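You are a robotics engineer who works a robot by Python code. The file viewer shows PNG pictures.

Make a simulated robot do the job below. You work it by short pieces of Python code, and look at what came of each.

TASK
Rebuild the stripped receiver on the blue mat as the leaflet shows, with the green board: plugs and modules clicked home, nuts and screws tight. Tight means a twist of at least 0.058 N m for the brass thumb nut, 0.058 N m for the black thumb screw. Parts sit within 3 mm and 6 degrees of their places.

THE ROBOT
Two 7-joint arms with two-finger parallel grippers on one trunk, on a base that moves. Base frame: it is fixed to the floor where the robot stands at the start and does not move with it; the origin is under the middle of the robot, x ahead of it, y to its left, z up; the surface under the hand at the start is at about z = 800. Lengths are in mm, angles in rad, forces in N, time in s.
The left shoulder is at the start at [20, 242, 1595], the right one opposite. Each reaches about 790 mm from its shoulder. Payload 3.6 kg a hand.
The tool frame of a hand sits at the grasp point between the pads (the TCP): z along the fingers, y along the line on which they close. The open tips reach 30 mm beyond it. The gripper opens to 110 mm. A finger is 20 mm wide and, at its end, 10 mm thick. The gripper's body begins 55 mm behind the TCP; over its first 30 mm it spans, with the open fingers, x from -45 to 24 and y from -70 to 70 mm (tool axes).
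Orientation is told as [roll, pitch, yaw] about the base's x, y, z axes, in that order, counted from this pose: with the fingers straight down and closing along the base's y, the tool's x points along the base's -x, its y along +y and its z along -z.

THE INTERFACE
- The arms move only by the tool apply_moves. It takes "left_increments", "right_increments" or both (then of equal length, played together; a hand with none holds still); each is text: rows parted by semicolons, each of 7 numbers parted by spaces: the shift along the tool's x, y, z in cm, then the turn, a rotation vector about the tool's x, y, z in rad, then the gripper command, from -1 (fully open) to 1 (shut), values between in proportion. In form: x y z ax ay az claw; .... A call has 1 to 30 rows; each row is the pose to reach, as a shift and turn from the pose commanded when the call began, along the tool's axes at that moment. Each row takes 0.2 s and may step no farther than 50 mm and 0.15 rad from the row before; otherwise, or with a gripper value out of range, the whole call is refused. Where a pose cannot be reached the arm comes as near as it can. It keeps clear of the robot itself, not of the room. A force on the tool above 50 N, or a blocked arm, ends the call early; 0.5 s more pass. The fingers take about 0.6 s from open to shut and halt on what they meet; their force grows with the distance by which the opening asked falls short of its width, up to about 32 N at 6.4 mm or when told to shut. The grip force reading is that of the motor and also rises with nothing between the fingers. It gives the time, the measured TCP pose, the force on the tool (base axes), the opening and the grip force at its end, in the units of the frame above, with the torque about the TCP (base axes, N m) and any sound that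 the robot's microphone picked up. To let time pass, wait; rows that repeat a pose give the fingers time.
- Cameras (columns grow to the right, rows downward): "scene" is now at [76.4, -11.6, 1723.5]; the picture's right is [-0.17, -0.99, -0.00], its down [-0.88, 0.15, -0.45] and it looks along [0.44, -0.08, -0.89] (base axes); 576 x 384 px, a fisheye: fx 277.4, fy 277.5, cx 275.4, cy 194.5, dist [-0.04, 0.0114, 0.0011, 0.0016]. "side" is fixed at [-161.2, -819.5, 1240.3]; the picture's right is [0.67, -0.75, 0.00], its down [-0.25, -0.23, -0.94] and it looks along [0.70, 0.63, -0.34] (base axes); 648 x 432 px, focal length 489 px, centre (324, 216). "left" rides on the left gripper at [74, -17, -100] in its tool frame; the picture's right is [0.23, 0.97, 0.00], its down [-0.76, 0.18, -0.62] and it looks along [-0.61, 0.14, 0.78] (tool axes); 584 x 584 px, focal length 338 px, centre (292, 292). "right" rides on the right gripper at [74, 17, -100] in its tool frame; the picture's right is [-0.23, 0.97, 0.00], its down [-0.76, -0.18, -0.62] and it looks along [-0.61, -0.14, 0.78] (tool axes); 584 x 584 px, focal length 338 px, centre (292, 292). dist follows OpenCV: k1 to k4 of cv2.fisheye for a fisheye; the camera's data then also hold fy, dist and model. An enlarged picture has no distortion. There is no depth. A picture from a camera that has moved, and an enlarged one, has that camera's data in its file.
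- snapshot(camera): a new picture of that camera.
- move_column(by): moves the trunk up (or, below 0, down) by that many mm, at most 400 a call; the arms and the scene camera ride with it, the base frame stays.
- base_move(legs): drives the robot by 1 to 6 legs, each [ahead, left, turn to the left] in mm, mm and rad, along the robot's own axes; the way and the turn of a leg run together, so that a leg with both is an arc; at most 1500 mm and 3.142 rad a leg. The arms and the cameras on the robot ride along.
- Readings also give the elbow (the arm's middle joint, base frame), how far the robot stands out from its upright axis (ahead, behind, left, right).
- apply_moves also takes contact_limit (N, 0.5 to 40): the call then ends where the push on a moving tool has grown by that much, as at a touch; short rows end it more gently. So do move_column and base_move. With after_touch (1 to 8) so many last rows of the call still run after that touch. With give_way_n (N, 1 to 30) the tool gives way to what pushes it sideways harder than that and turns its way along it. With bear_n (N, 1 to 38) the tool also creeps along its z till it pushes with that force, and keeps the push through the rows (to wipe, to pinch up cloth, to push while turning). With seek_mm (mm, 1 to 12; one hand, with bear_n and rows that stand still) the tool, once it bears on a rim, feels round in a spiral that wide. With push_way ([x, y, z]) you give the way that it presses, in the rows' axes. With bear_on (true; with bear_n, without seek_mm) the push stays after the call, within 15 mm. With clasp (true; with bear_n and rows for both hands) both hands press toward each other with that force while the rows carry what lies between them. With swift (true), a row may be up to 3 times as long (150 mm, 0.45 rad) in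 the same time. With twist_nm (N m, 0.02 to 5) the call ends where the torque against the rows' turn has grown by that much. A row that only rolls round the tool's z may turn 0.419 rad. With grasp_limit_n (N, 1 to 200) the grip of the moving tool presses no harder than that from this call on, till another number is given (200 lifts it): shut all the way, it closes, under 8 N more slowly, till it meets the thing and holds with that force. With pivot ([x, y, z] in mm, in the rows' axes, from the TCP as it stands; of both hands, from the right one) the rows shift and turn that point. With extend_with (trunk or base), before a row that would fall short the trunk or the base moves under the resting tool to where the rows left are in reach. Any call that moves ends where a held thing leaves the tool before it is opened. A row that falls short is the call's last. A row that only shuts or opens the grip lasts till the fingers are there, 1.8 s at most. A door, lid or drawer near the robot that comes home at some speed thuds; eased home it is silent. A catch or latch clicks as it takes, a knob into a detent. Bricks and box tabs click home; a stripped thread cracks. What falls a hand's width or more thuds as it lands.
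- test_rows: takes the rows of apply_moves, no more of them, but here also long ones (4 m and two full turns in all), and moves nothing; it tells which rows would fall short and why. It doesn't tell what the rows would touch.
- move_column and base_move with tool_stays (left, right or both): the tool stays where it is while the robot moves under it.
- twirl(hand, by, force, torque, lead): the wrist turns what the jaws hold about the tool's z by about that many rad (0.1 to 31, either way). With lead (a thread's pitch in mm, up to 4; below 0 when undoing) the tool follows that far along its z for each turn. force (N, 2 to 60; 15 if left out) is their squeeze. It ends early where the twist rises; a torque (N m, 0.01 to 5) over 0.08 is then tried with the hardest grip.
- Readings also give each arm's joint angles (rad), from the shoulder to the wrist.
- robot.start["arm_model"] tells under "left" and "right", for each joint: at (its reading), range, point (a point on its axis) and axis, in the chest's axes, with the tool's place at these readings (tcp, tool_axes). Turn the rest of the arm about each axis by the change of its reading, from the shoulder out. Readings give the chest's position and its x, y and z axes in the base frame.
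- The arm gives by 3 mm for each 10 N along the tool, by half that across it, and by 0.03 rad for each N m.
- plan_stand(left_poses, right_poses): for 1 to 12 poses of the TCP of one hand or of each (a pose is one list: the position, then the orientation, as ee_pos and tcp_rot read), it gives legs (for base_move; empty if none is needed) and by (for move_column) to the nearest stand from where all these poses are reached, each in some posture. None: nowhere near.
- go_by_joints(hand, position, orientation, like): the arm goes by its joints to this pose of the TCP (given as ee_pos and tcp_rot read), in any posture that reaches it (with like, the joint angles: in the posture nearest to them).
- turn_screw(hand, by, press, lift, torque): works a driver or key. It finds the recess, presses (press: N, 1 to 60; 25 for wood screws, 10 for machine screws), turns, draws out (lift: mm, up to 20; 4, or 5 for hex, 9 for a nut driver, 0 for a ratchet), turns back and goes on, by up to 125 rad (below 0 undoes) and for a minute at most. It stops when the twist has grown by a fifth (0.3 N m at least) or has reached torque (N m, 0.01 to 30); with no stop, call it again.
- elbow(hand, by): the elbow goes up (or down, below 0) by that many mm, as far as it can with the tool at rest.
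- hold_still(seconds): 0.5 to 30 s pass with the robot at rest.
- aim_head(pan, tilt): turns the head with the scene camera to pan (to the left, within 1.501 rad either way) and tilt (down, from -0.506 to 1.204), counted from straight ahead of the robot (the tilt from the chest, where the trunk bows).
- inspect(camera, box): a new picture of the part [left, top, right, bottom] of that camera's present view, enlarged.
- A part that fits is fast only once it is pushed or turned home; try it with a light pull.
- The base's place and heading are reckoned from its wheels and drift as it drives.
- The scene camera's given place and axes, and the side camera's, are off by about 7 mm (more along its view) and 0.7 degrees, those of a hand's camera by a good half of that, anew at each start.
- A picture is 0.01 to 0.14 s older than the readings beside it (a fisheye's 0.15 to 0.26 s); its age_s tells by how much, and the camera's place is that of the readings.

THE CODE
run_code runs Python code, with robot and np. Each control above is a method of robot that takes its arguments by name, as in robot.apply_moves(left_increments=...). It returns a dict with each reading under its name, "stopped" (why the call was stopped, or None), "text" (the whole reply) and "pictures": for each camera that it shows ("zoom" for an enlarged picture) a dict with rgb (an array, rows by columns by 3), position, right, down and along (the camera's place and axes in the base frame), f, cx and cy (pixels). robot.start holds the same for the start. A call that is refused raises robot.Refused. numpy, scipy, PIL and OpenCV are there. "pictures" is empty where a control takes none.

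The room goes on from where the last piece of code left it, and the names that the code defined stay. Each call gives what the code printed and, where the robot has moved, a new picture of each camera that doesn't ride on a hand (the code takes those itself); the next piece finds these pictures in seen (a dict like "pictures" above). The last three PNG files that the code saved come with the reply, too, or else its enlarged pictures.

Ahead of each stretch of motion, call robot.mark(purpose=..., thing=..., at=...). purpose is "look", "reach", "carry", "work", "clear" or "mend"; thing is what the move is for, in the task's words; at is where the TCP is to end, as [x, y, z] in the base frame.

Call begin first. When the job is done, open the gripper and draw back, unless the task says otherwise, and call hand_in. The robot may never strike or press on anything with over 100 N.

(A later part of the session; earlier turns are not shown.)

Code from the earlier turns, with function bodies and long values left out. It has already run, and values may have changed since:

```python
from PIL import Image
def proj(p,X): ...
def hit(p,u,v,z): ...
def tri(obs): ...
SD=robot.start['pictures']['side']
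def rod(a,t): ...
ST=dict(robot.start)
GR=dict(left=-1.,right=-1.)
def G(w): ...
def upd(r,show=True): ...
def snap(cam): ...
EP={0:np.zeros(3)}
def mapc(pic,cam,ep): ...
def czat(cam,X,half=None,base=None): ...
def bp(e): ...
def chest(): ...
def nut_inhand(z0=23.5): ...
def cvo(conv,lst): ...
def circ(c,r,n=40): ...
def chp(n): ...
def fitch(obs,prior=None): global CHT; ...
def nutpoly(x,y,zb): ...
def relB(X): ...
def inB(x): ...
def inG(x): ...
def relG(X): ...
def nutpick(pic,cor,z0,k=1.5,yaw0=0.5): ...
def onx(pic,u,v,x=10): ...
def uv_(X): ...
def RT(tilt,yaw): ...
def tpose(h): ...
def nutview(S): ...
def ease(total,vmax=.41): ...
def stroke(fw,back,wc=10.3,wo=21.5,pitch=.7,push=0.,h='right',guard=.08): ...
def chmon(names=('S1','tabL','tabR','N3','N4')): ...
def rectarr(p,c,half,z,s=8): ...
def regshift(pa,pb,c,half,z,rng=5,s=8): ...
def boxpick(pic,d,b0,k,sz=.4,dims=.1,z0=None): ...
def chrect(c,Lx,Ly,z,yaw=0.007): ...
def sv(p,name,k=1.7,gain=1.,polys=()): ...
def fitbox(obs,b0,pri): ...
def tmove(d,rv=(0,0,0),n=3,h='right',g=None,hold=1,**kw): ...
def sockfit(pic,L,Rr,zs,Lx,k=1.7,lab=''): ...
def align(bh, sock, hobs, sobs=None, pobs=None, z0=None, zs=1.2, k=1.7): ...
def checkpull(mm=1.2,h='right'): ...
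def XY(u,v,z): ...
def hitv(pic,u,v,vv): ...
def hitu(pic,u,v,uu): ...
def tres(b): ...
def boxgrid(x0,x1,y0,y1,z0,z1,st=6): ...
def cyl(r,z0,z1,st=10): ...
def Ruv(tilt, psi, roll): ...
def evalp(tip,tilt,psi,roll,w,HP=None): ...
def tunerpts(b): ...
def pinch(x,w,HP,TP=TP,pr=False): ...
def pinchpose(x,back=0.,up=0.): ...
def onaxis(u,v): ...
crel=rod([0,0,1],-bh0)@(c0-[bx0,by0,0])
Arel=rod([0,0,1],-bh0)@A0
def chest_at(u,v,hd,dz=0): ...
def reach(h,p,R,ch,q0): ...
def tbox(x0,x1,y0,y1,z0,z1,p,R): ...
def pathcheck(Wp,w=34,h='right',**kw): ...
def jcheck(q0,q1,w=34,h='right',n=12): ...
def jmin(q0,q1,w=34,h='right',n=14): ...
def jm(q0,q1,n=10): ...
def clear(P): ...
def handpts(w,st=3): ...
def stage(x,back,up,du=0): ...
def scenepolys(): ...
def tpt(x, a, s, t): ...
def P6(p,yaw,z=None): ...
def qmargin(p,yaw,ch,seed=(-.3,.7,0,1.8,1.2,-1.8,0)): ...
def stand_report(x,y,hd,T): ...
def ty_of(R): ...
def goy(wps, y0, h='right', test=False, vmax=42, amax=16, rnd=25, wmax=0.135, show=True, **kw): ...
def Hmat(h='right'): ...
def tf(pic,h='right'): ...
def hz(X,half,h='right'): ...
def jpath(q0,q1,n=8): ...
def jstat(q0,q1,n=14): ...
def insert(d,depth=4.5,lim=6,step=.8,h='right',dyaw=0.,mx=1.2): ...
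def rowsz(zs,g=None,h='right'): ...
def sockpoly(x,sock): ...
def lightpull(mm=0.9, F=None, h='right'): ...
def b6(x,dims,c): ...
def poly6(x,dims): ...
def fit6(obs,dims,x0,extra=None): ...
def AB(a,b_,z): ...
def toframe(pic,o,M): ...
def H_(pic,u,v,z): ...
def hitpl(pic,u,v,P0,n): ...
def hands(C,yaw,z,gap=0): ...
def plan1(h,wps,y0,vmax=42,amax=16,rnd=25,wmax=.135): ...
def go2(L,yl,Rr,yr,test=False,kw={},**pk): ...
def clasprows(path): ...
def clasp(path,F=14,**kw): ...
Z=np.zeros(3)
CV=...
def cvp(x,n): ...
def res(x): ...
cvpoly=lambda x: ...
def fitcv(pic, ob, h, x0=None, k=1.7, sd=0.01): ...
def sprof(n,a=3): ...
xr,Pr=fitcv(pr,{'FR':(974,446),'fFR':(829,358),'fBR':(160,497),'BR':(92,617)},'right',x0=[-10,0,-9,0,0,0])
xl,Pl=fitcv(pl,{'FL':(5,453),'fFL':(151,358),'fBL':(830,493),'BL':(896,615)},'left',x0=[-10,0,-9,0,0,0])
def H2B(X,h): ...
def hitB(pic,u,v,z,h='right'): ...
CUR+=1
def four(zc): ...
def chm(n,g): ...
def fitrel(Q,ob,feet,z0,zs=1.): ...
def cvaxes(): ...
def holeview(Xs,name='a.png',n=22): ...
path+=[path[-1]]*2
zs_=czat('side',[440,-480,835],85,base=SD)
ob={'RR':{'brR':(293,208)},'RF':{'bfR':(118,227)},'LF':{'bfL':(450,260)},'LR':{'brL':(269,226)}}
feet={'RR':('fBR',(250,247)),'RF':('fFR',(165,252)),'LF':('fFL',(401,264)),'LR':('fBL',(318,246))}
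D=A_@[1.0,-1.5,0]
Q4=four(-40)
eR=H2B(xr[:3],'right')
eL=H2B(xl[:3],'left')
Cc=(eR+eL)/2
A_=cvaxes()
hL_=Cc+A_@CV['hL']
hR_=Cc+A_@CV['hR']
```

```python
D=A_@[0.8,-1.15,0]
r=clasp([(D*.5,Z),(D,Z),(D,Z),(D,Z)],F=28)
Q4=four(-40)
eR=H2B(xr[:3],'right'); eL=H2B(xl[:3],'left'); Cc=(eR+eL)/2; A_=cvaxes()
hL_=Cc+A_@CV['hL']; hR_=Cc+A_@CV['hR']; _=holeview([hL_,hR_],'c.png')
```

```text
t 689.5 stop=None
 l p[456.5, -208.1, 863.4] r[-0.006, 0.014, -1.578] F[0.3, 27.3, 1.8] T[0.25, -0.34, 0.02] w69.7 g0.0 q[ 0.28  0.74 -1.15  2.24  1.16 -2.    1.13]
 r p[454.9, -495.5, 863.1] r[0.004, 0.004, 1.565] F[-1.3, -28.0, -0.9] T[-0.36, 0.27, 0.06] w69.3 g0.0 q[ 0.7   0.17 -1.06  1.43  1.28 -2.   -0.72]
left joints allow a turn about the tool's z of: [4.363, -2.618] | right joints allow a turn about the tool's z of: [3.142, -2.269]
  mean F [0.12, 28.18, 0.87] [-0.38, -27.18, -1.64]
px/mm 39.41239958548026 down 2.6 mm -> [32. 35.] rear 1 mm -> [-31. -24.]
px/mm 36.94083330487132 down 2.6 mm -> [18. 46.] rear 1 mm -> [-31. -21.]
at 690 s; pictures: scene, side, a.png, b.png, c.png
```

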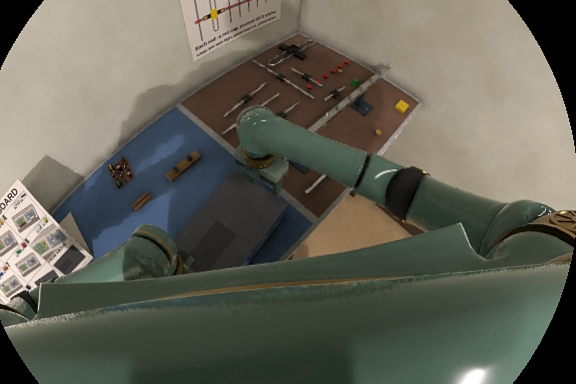

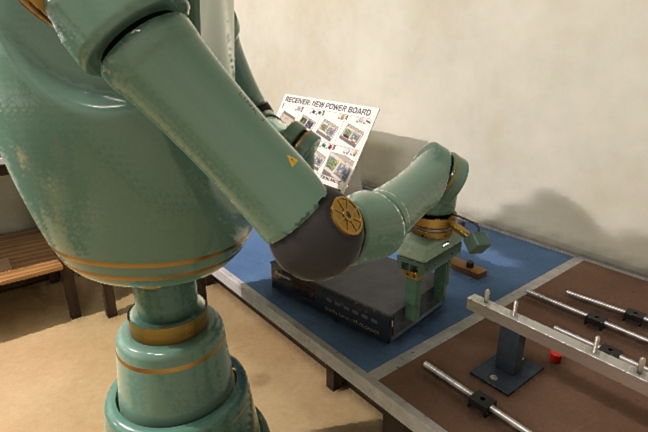

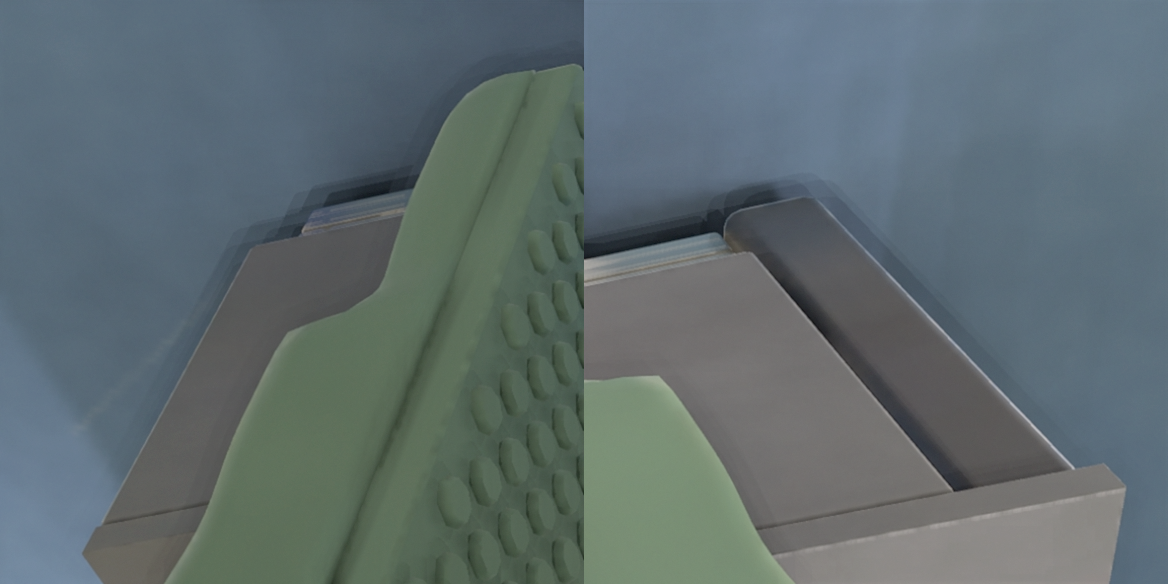

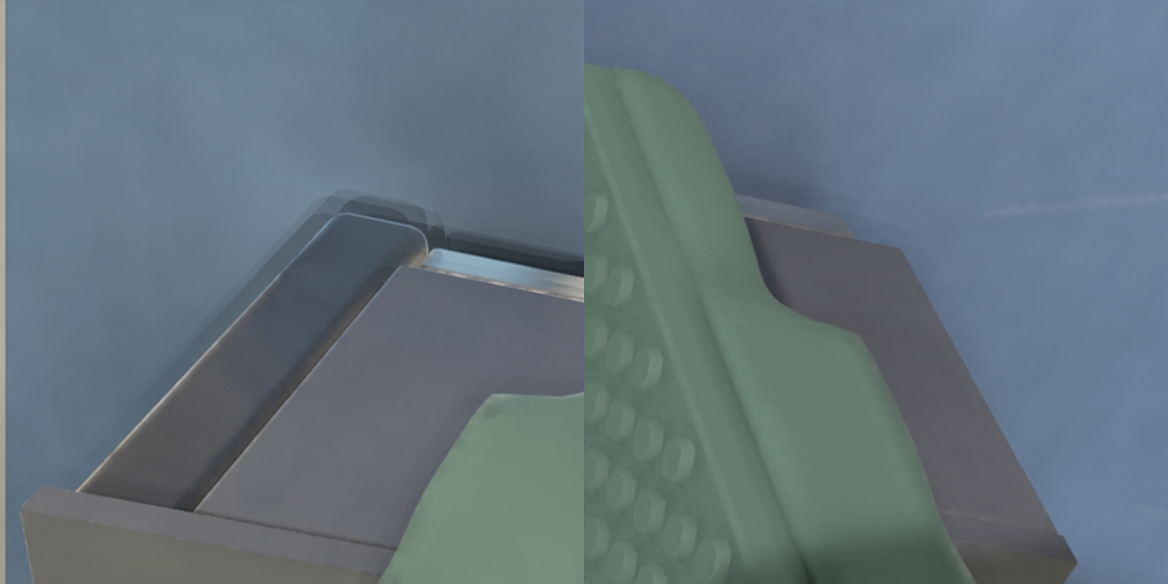

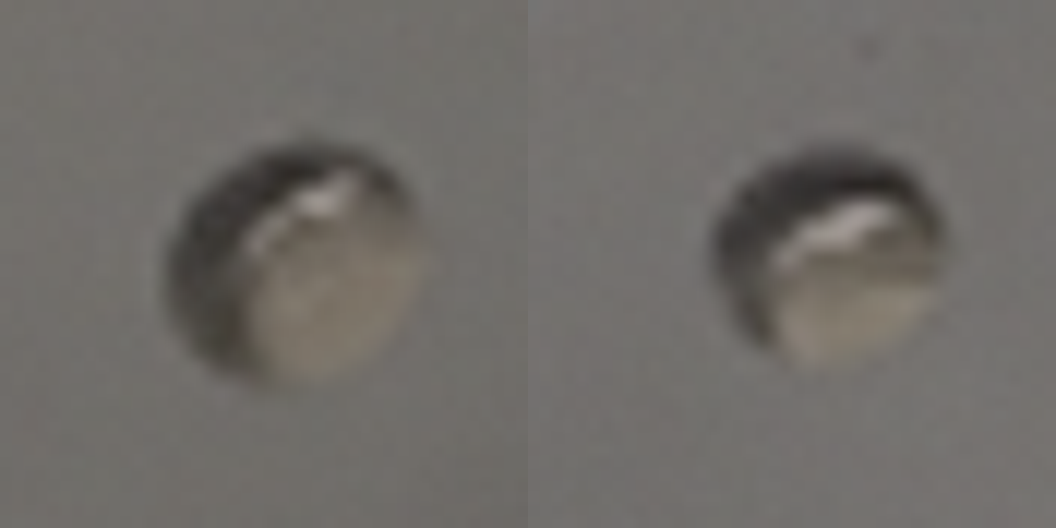

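```python
SC=snap('scene'); Image.fromarray(np.asarray(SC['rgb'])).resize((1152,768),Image.BICUBIC).save('a.png')
SD=snap('side'); Image.fromarray(np.asarray(SD['rgb'])).resize((1296,864),Image.BICUBIC).save('b.png')
```

```text
at 690 s; pictures: a.png, b.png
```

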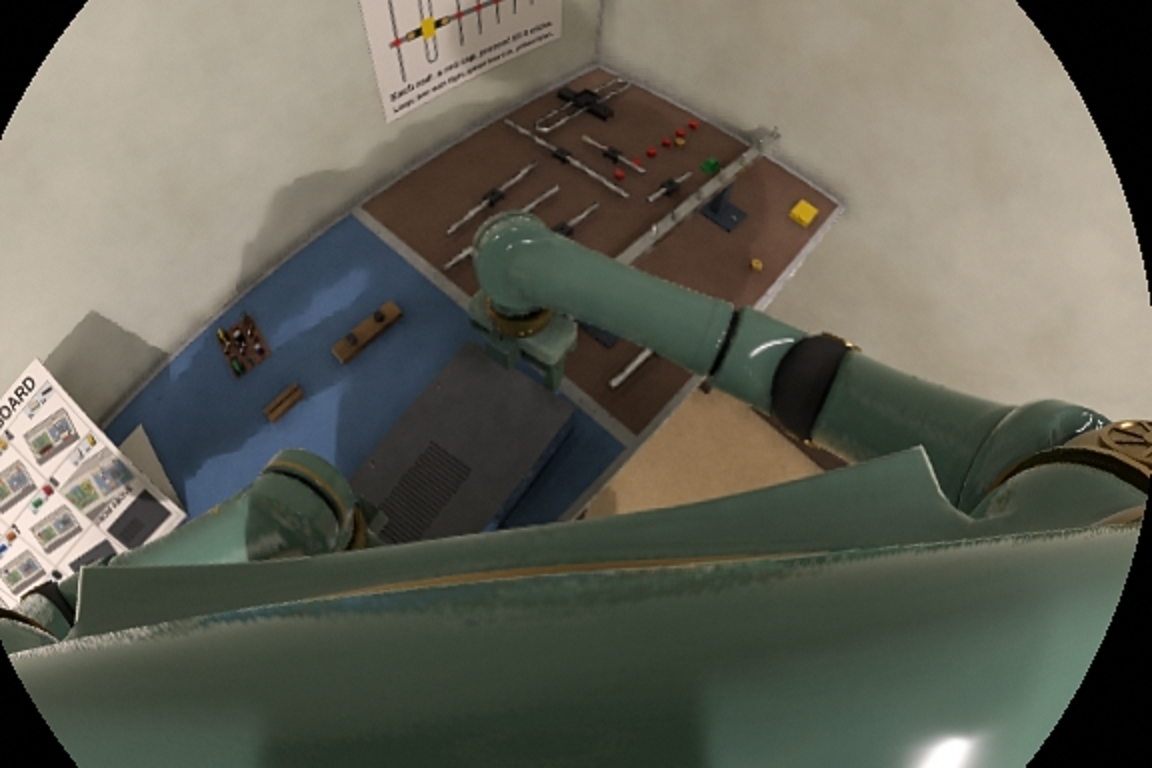

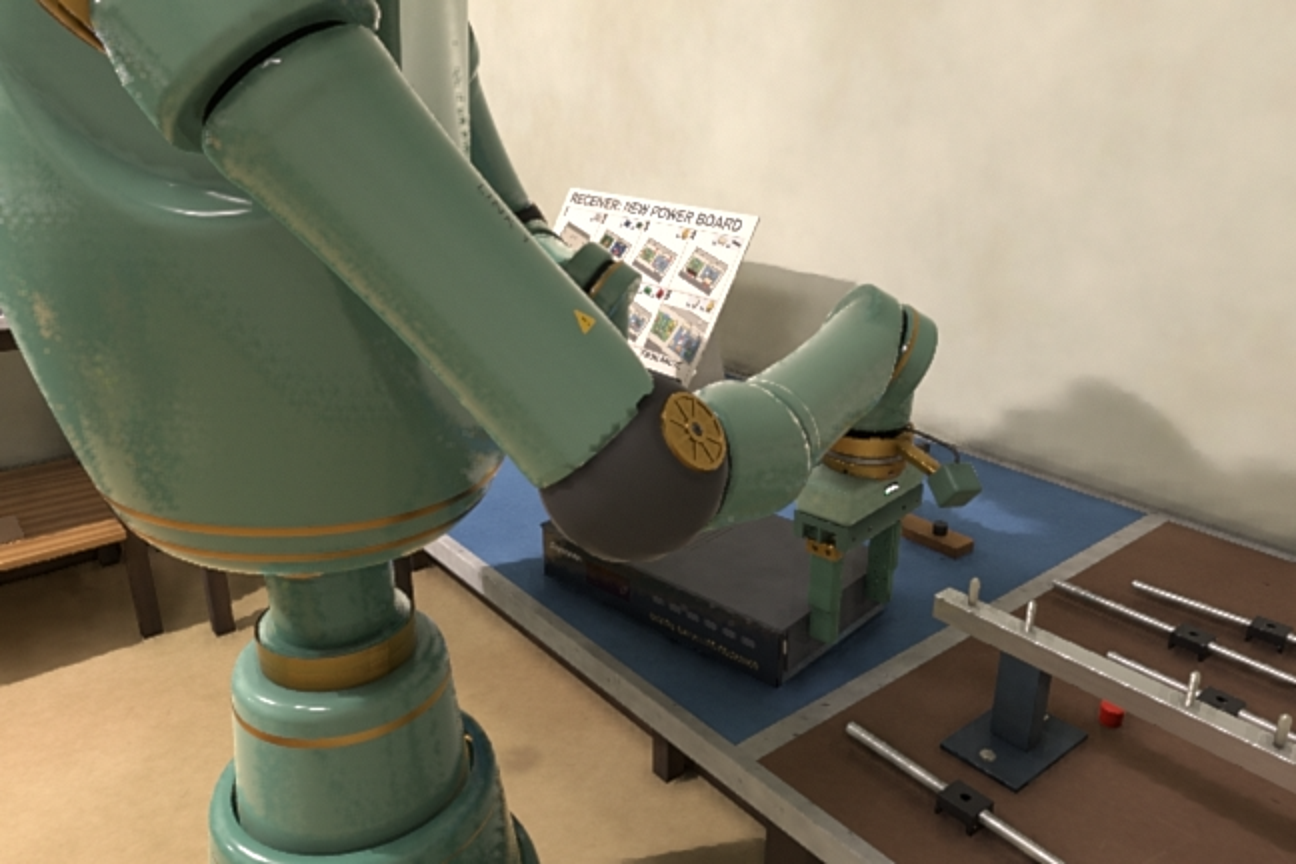

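```python
print(hL_,hR_,CUR,EP, GR)
z=robot.inspect(camera='side',box=[260,245,460,355])['pictures']['zoom']; sv(z,'a.png',k=1.8,gain=1.5)
holeview([hL_,hR_],'b.png');
```

```text
[ 523.128 -291.965  854.43 ] [ 522.4   -411.163  854.43 ] 15 {0: array([-1.261,  1.684,  0.   ]), 2: array([0., 0., 0.]), 3: array([0., 0., 0.]), 4: array([0., 0., 0.]), 5: array([0., 0., 0.]), 6: array([0., 0., 0.]), 7: array([0., 0., 0.]), 8: array([0., 0., 0.]), 9: array([0., 0., 0.]), 10: array([0., 0., 0.]), 11: array([0., 0., 0.]), 12: array([0., 0., 0.]), 13: array([0., 0., 0.]), 14: array([0., 0., 0.]), 15: array([0., 0., 0.])} {'left': -0.2727272727272727, 'right': -0.2727272727272727}
px/mm 39.41239958548026 down 2.6 mm -> [32. 35.] rear 1 mm -> [-31. -24.]
px/mm 36.94083330487132 down 2.6 mm -> [18. 46.] rear 1 mm -> [-31. -21.]
at 690 s; pictures: a.png, b.png
```

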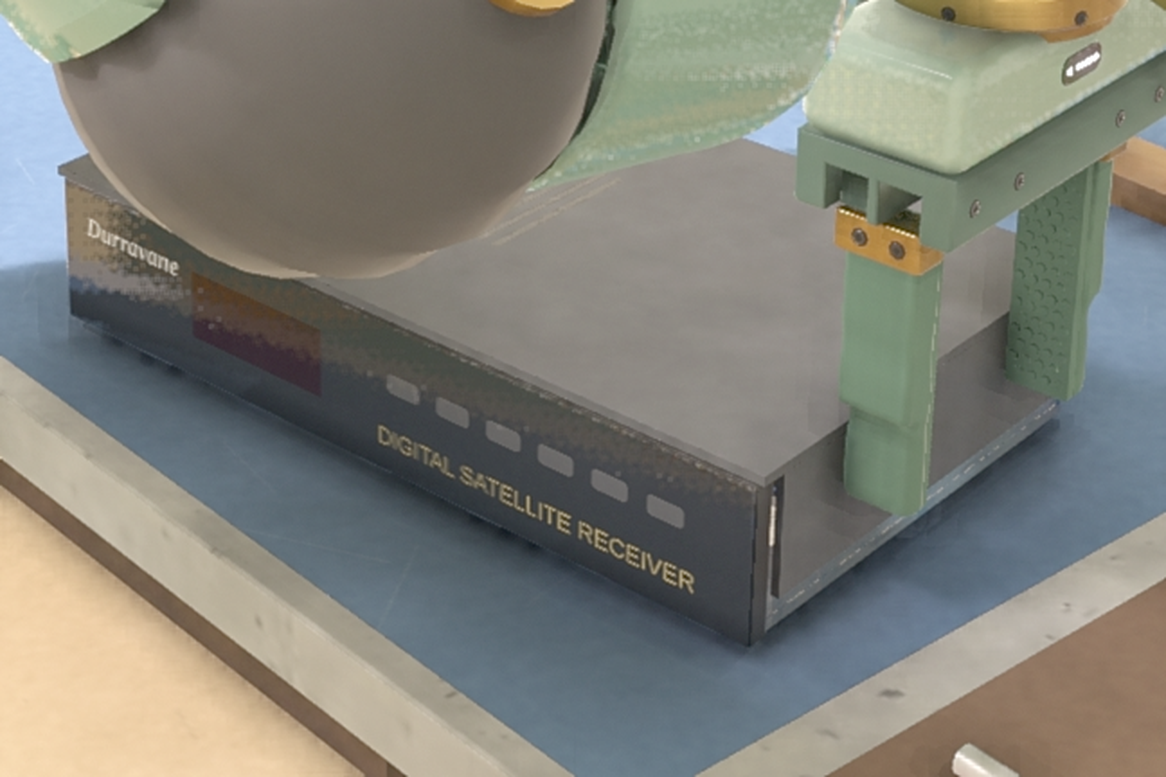

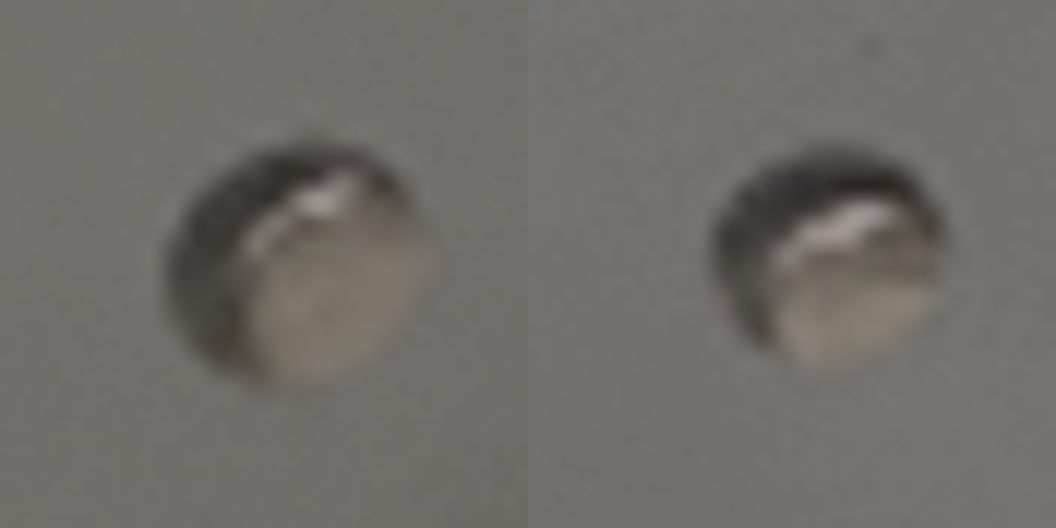

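```python
SC=snap('scene'); SD=snap('side')
z1=czat('scene',np.array([686,-439,825.]),50,base=SC); sv(z1,'a.png',k=1.5,gain=1.6)
z2=czat('side',np.array([686,-439,825.]),50,base=SD); sv(z2,'b.png',k=1.5,gain=1.6)
print(z1['rgb'].shape,z2['rgb'].shape)
for X in ([690,-415,828],[683,-463,828]): print(proj(z1,X)*1.5,proj(z2,X)*1.5)
```

```text
(576, 576, 3) (432, 648, 3)
[420.868 492.743] [388.403 274.037]
[526.678 412.08 ] [586.643 349.462]
at 690 s; pictures: a.png, b.png
```

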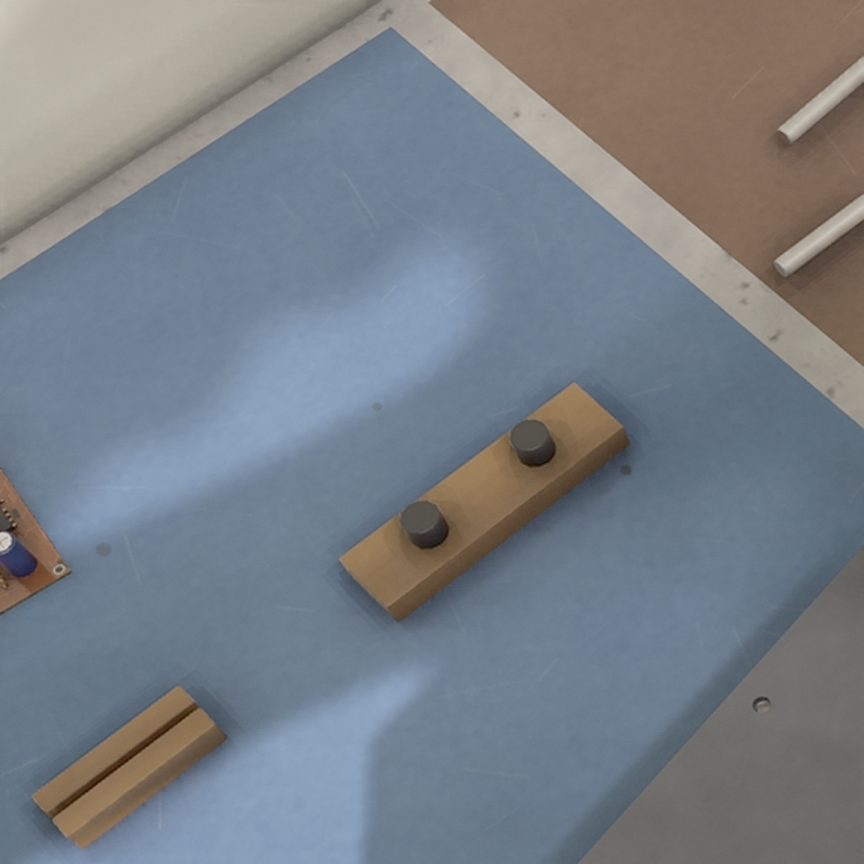

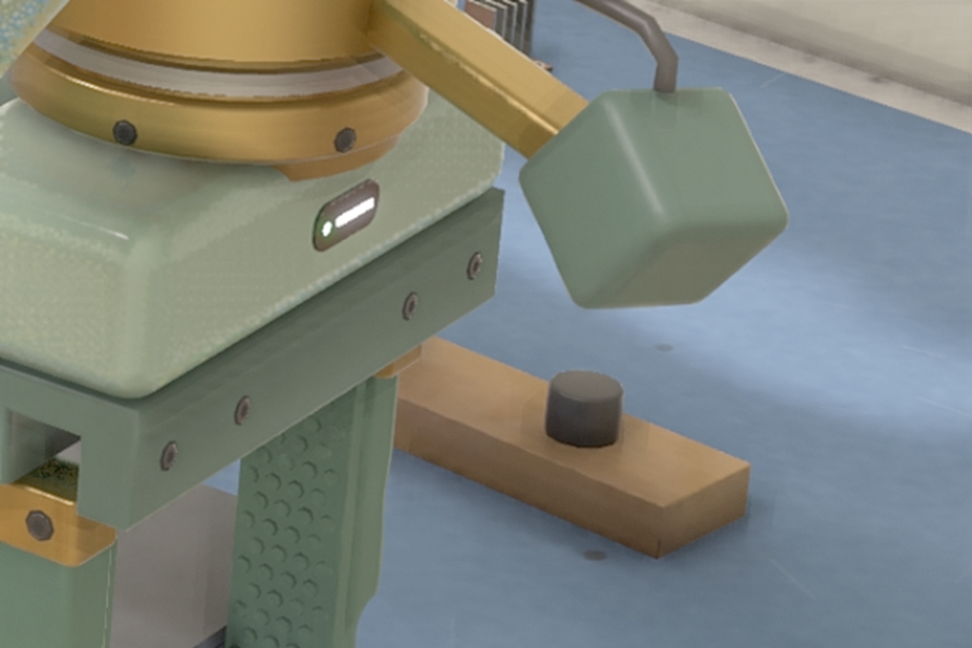

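```python
X,e=tri([(z1,531/1.5,437/1.5),(z2,585/1.5,385/1.5)]); print(X,e)
S2=X; S1=hit(z1,422/1.5,519/1.5,X[2]); print(S1)
dist=np.linalg.norm(X-z2['position']); print('dia',76/1.5*dist/z2['f'],'height',(432-385)/1.5*dist/z2['f']/np.sqrt(1-((X-z2['position'])[2]/dist)**2))
Xb,e=tri([(z1,630/1.5,441/1.5),(z2,659/1.5,556/1.5)]); Xt,e2=tri([(z1,624/1.5,427/1.5),(z2,662/1.5,507/1.5)]); print(Xb,e,Xt,e2)
print(crel,Arel,chest())
q0=np.array(ST['right_joint angles'])
for (bx,by,hd) in [(191.7,-168.8,-.4),(191.7,-168.8,-.2),(191.7,-168.8,0),(191.7,-168.8,.2),(200,-200,0),(200,-200,.2),(169,-142,.2)]:
    Rb=rod([0,0,1],hd+.806); c,A=chest(); ch=(np.array([bx,by,0])+Rb@(c-[191.7,-168.8,0]),Rb@A)
    s=''
    for nm,P in(('S1',[688,-418,850]),('S2',[681,-466,850]),('hL',[522,-292,888]),('hR',[521,-411,888])):
        q,e,m,pts=reach('right',np.array(P,float),RT(0,1.5),ch,q0); s+=' %s e%.1f m%.2f q7 %.2f q4 %.2f|'%(nm,np.max(e),m,q[6],q[3])
    print((bx,by,hd),uv_(np.array([bx,by,0.])) if 1 else '',s)
```

```text
[ 683.58  -461.213  817.768] [2.4488708770565877, 2.4488708770566476]
[ 689.046 -409.852  817.768]
dia 16.251340712864653 height 11.073701590083477
[ 665.578 -488.783  795.844] [1.7118379228874343, 1.7118379228876255] [ 664.868 -488.335  806.76 ] [1.9060948883354585, 1.906094888335236]
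[  19.283    3.054 1305.2  ] [[ 0.998  0.003  0.062]
 [-0.003  1.    -0.001]
 [-0.062  0.     0.998]] (array([ 209.5, -185.1, 1304. ]), array([[ 0.695,  0.718,  0.044],
       [-0.716,  0.696, -0.045],
       [-0.063, -0.   ,  0.998]]))
(191.7, -168.8, -0.4) [ 216.8 -135.     0. ]  S1 e8.5 m0.05 q7 -1.13 q4 0.08| S2 e2.1 m0.15 q7 -1.20 q4 0.19| hL e0.0 m0.57 q7 0.10 q4 1.61| hR e0.0 m0.83 q7 -0.15 q4 1.69|
(191.7, -168.8, -0.2) [ 216.8 -135.     0. ]  S1 e0.0 m0.43 q7 -0.76 q4 0.91| S2 e0.0 m0.55 q7 -0.81 q4 0.94| hL e0.0 m0.72 q7 0.27 q4 1.79| hR e0.0 m0.64 q7 -0.02 q4 1.88|
(191.7, -168.8, 0) [ 216.8 -135.     0. ]  S1 e0.0 m0.86 q7 -0.47 q4 1.24| S2 e0.0 m0.97 q7 -0.55 q4 1.26| hL e0.0 m0.55 q7 0.40 q4 1.97| hR e0.0 m0.47 q7 0.07 q4 2.05|
(191.7, -168.8, 0.2) [ 216.8 -135.     0. ]  S1 e0.0 m1.04 q7 -0.33 q4 1.48| S2 e0.0 m1.03 q7 -0.43 q4 1.48| hL e0.0 m0.39 q7 0.51 q4 2.12| hR e0.0 m0.32 q7 0.14 q4 2.19|
(200, -200, 0) [ 230.1 -164.4    0. ]  S1 e0.0 m0.84 q7 -0.38 q4 1.28| S2 e0.0 m0.96 q7 -0.45 q4 1.32| hL e0.0 m0.57 q7 0.49 q4 1.95| hR e0.0 m0.44 q7 0.19 q4 2.07|
(200, -200, 0.2) [ 230.1 -164.4    0. ]  S1 e0.0 m1.00 q7 -0.23 q4 1.52| S2 e0.0 m0.97 q7 -0.33 q4 1.54| hL e0.0 m0.41 q7 0.61 q4 2.10| hR e0.0 m0.30 q7 0.27 q4 2.21|
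(169, -142, 0.2) [ 190.  -112.3    0. ]  S1 e0.0 m1.16 q7 -0.46 q4 1.35| S2 e0.0 m1.17 q7 -0.57 q4 1.35| hL e0.0 m0.43 q7 0.37 q4 2.09| hR e0.0 m0.40 q7 0.01 q4 2.11|
at 690 s; pictures: none, as the robot has not moved
```

```python
path=[(x,0) for x in (.7,1.4,2.1,2.8,3.5,4.3,5.2,6.5,8.5)]+[(11,1),(13,8),(14,24),(14,44),(14,58),(14,63)]
gs=[G(70)]*11+[G(62),G(50),G(40),G(34)]
rows='; '.join('%.3f 0 %.3f 0 0 0 %.4f'%(x/10,-z/10,g) for (x,z),g in zip(path,gs))
print(robot.test_rows(left_increments=rows,right_increments=rows)['text'])
robot.mark(purpose='clear',thing='cover',at=[455,-505,926])
r=robot.apply_moves(left_increments=rows,right_increments=rows); GR['left']=GR['right']=gs[-1]; upd(r)
holeview([hL_,hR_],'b.png');
```

```text
every row is in reach
t 692.9 stop=None
 l p[456.8, -200.5, 926.4] r[-0.013, -0.008, -1.568] F[0.3, 0.5, -0.3] T[-0.03, 0.01, 0.0] w34.2 g0.1 q[ 0.37  0.79 -1.13  2.46  1.4  -2.21  1.36]
 r p[456.0, -498.7, 928.7] r[-0.011, -0.02, 1.573] F[0.0, -0.7, -0.2] T[-0.01, 0.03, 0.01] w34.0 g0.1 q[ 0.79  0.21 -1.04  1.58  1.52 -2.2  -0.55]
left joints allow a turn about the tool's z of: [4.363, -1.92] | right joints allow a turn about the tool's z of: [3.491, -2.443]
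px/mm 39.41894420587167 down 2.6 mm -> [32. 35.] rear 1 mm -> [-32. -23.]
px/mm 36.946467296355166 down 2.6 mm -> [18. 46.] rear 1 mm -> [-31. -20.]
at 693 s; pictures: scene, side, b.png
```

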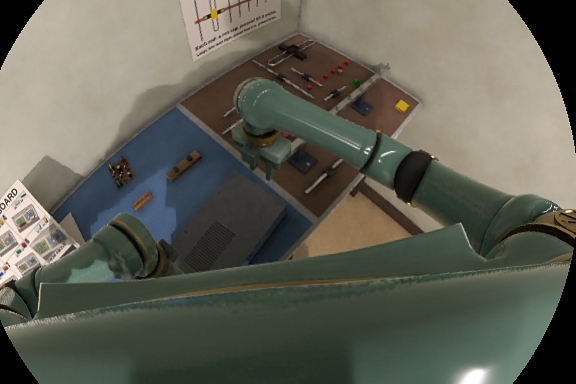

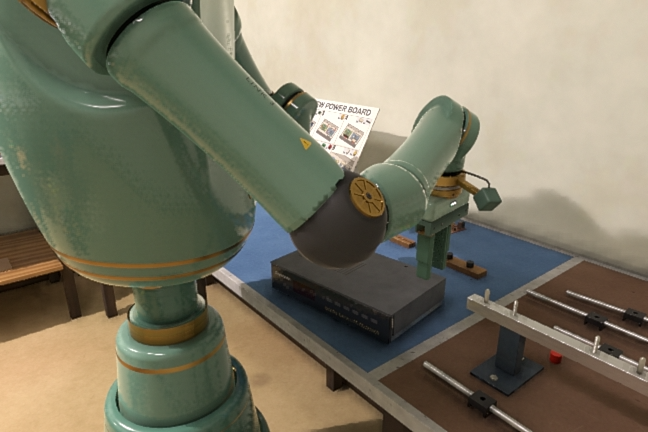

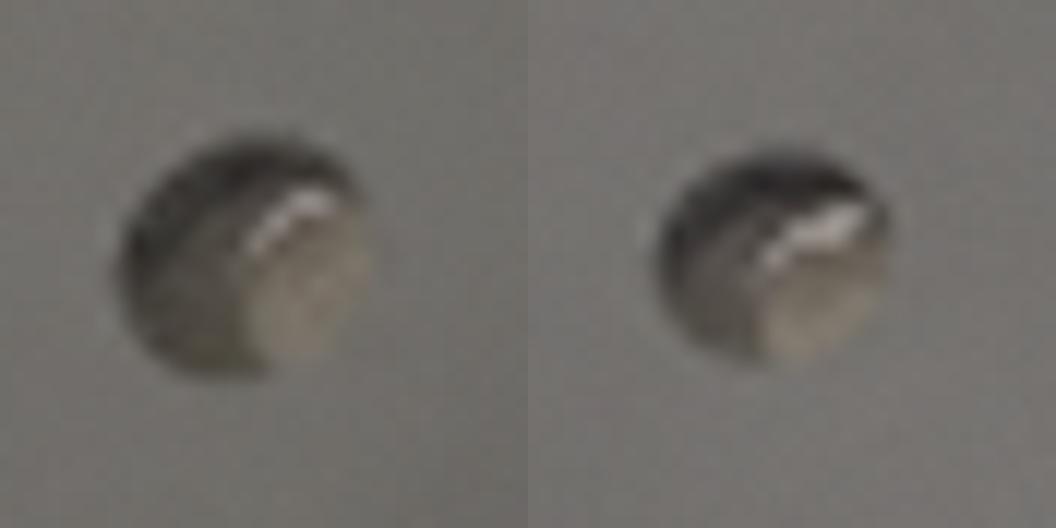

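```python
robot.mark(purpose='reach',thing='black thumb screw',at=[456,-499,929])
r=robot.base_move(legs=[[0,0,0.806]],tool_stays='right'); upd(r); CUR+=1; EP[CUR]=np.zeros(3); print(ST['robot x, y, heading'],ST['chest position'],ST['right_elbow'],ST['left_elbow'])
```

```text
t 699.9 stop=None
 l p[401.1, -4.2, 926.8] r[-0.01, -0.01, -0.779] F[0.4, -0.4, 0.1] T[0.0, 0.02, 0.0] w34.2 g0.0 q[ 0.37  0.79 -1.13  2.46  1.4  -2.21  1.36]
 r p[450.3, -502.9, 929.2] r[-0.011, -0.024, 1.557] F[-0.4, 1.0, 0.0] T[-0.02, -0.01, -0.04] w34.0 g0.0 q[ 0.07  1.29 -0.62  2.3   1.41 -1.57 -0.21]
[194.0, -168.4, -0.01] [215.9, -169.3, 1304.5] [256.2, -705.4, 1203.1] [322.0, 273.3, 1081.4]
at 700 s; pictures: scene, side
```

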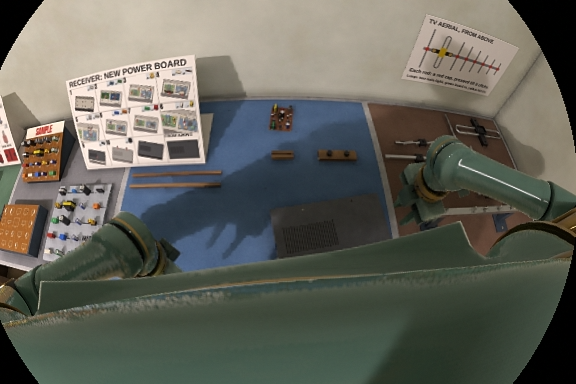

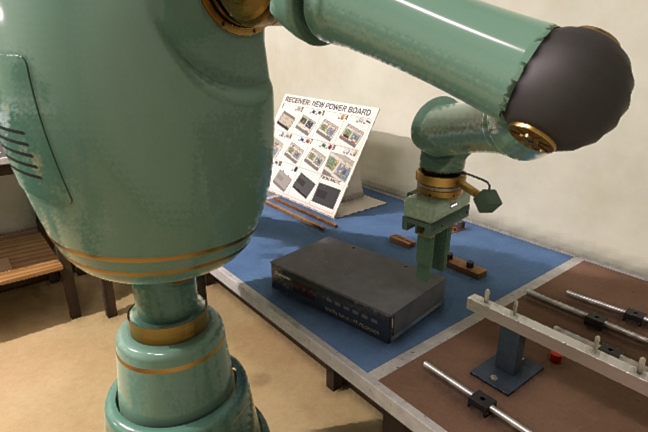

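```python
z=robot.inspect(camera='scene',box=[130,125,210,175])['pictures']['zoom']; sv(z,'a.png',k=1.6,gain=1.0)
SC=snap('scene'); z1=czat('scene',np.array([686,-439,822.]),25,base=SC); sv(z1,'b.png',k=1.5,gain=1.6)
P=snap('right'); sv(P,'c.png',k=1.5,gain=1.5)
```

```text
at 700 s; pictures: a.png, b.png, c.png
```

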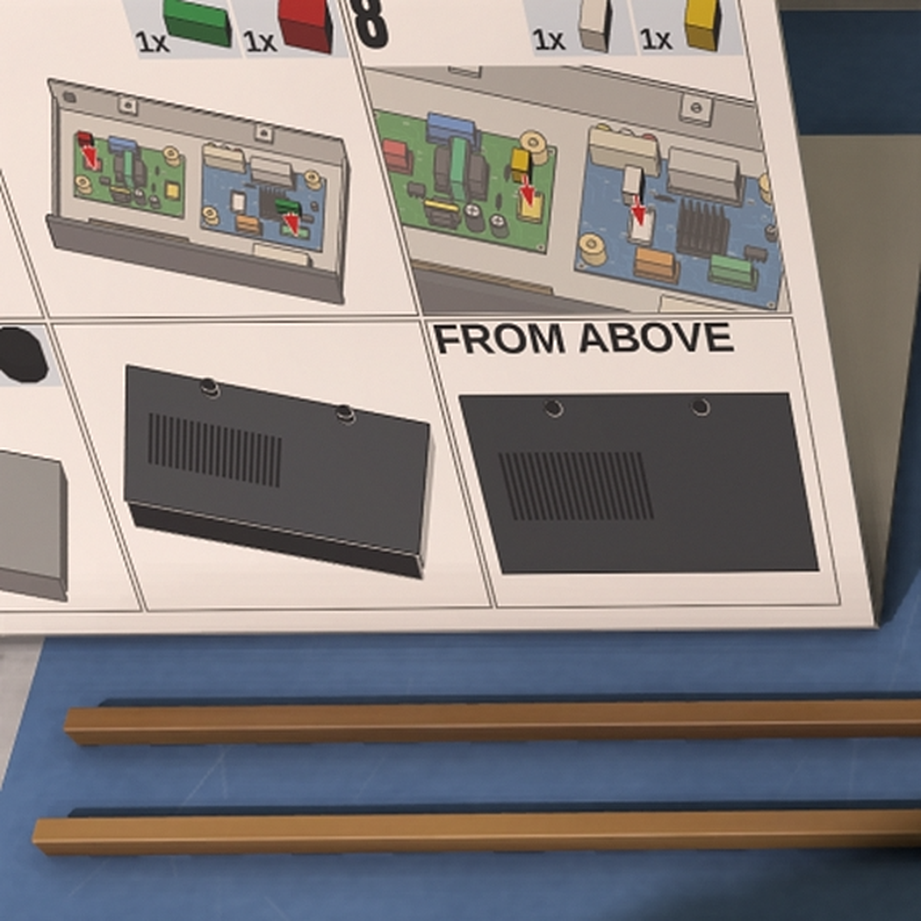

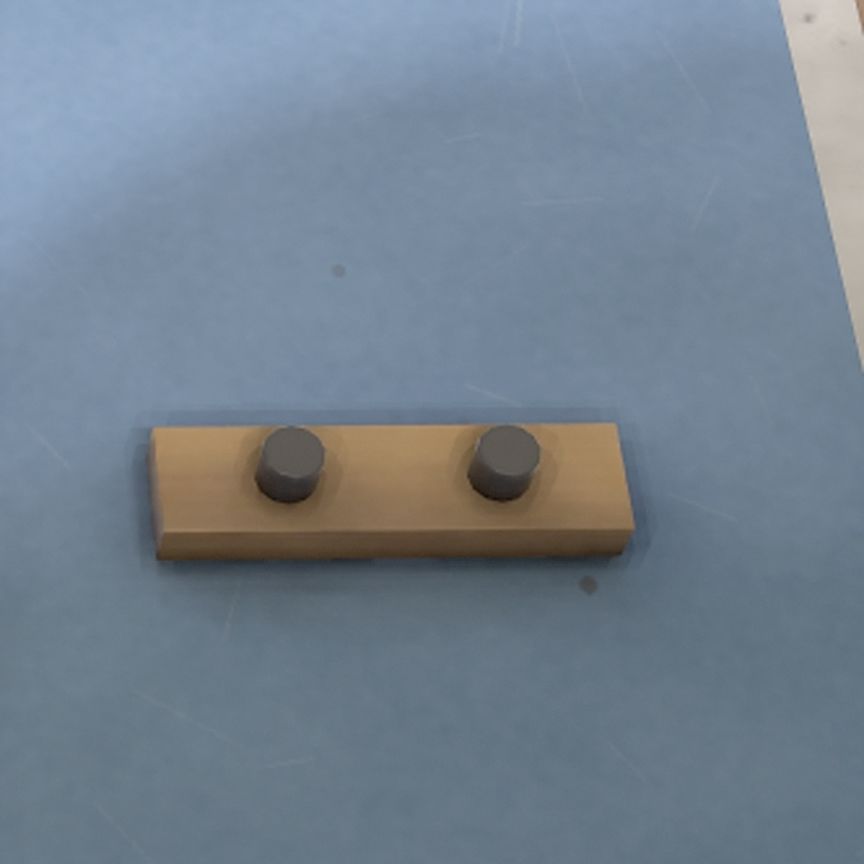

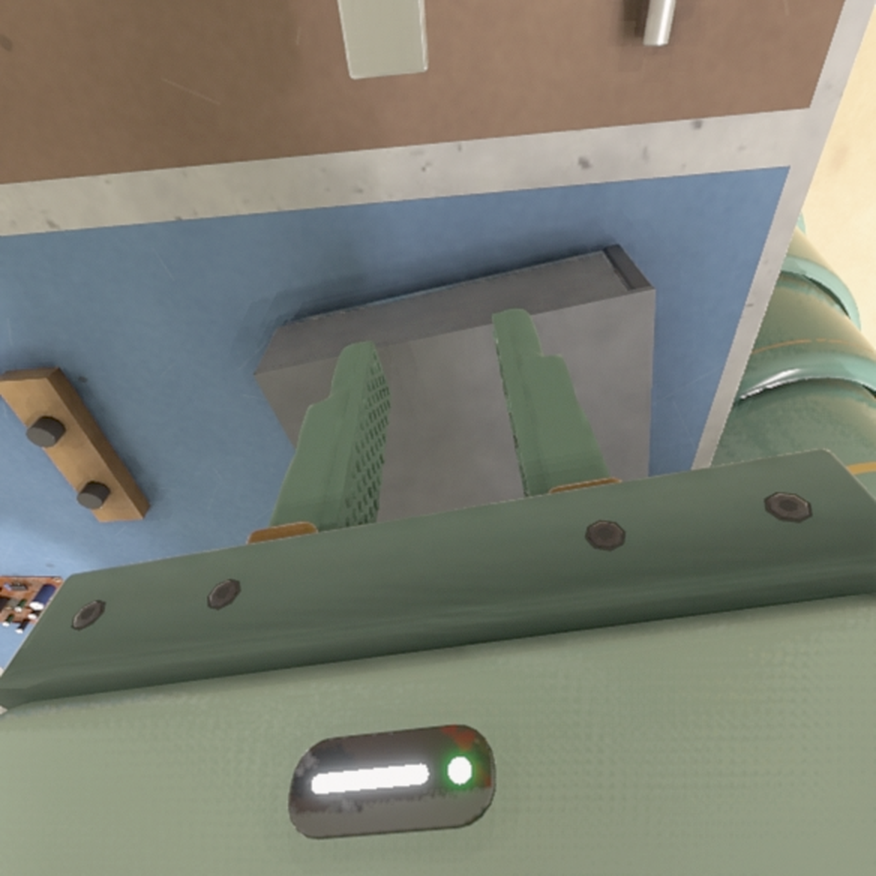

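```python
Pm=mapc(P,'right',CUR)
for a,b in (((293,451),(92,494)),((508,448),(43,432))):
    print(tri([(z1,a[0]/1.5,a[1]/1.5),(Pm,b[0]/1.5,b[1]/1.5)]), hit(z1,a[0]/1.5,a[1]/1.5,823.5), hit(Pm,b[0]/1.5,b[1]/1.5,823.5))
z3=czat('scene',np.array([520,-355,854.]),40,base=SC); sv(z3,'b.png',k=1.7,gain=1.6)
print(robot.hold_still.__doc__ if False else '', ST["right joints allow a turn about the tool's z of"])
```

```text
(array([ 690.984, -411.582,  817.122]), [1.5990537153042632, 1.5990537153042037]) [ 688.594 -410.098  823.5  ] [ 681.004 -416.784  823.5  ]
(array([ 683.12 , -460.836,  817.989]), [1.3637762267698195, 1.363776226770005]) [ 681.072 -459.208  823.5  ] [ 674.724 -463.87   823.5  ]
 [3.491, -2.443]
at 700 s; pictures: b.png
```

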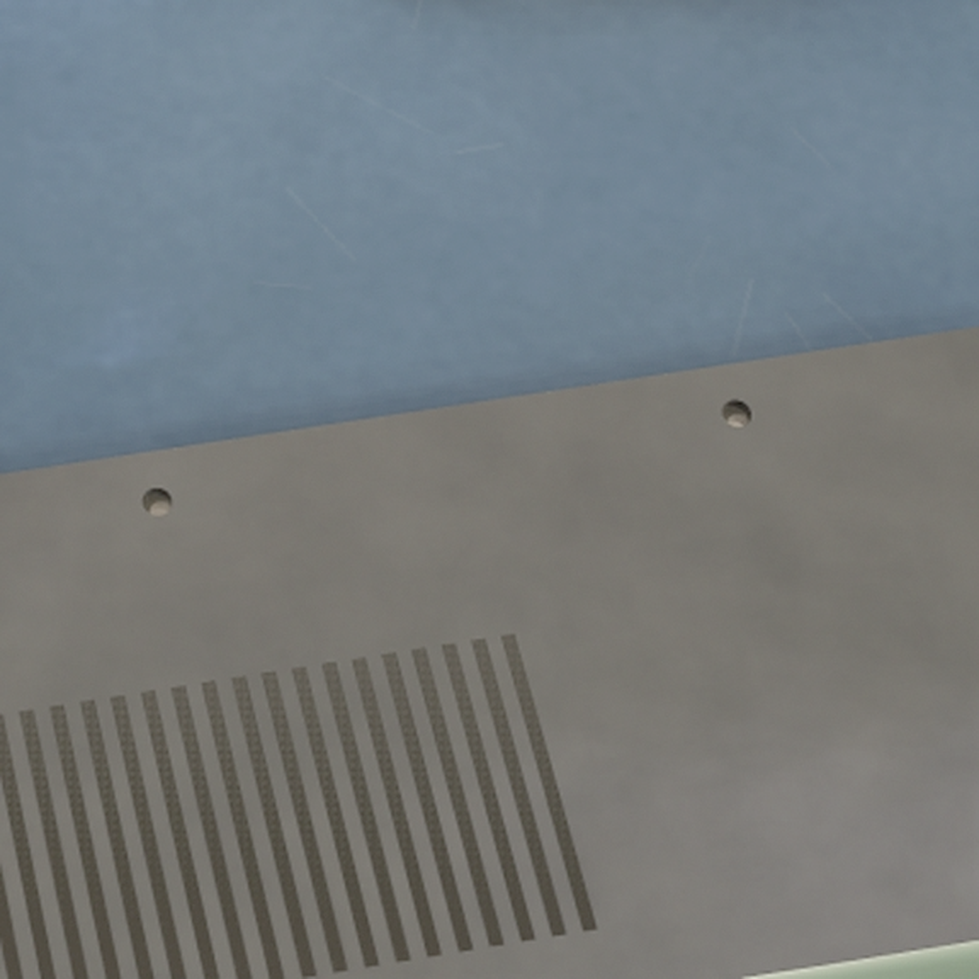

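```python
W=[(np.array([655,-424,915.]),0,2.1,G(32)),(np.array([686,-413,866.]),0,2.2,G(32))]
if goy(W,1.56,test=True):
    robot.mark(purpose='reach',thing='black thumb screw',at=[686,-413,866])
    goy(W,1.56,rnd=35)
    A=hz([0,0,-42],22); sv(A,'a.png',k=1.6,gain=1.6)
    SD=snap('side'); B=czat('side',H2B([0,0,-40],'right'),25,base=SD); sv(B,'b.png',k=1.6,gain=1.6)
```

```text
9 rows: every row is in reach
t 702.2 stop=None
 l p[401.4, -4.1, 926.7] r[-0.01, -0.01, -0.779] F[-0.3, 0.2, 0.5] T[0.03, 0.01, 0.01] w34.2 g0.0 q[ 0.37  0.79 -1.13  2.46  1.41 -2.22  1.36]
 r p[687.2, -414.2, 866.2] r[0.005, 0.0, 2.198] F[-0.5, 0.3, 0.3] T[-0.02, -0.02, 0.01] w32.4 g0.1 q[ 0.74  0.47 -0.82  1.28  1.36 -1.86 -1.1 ]
right joints allow a turn about the tool's z of: [4.712, -1.92]
  cam-pose [ 687.49 -412.95  865.95] [0.001 2.198] err [ 1.49  0.05 -0.05]
at 702 s; pictures: scene, side, a.png, b.png
```

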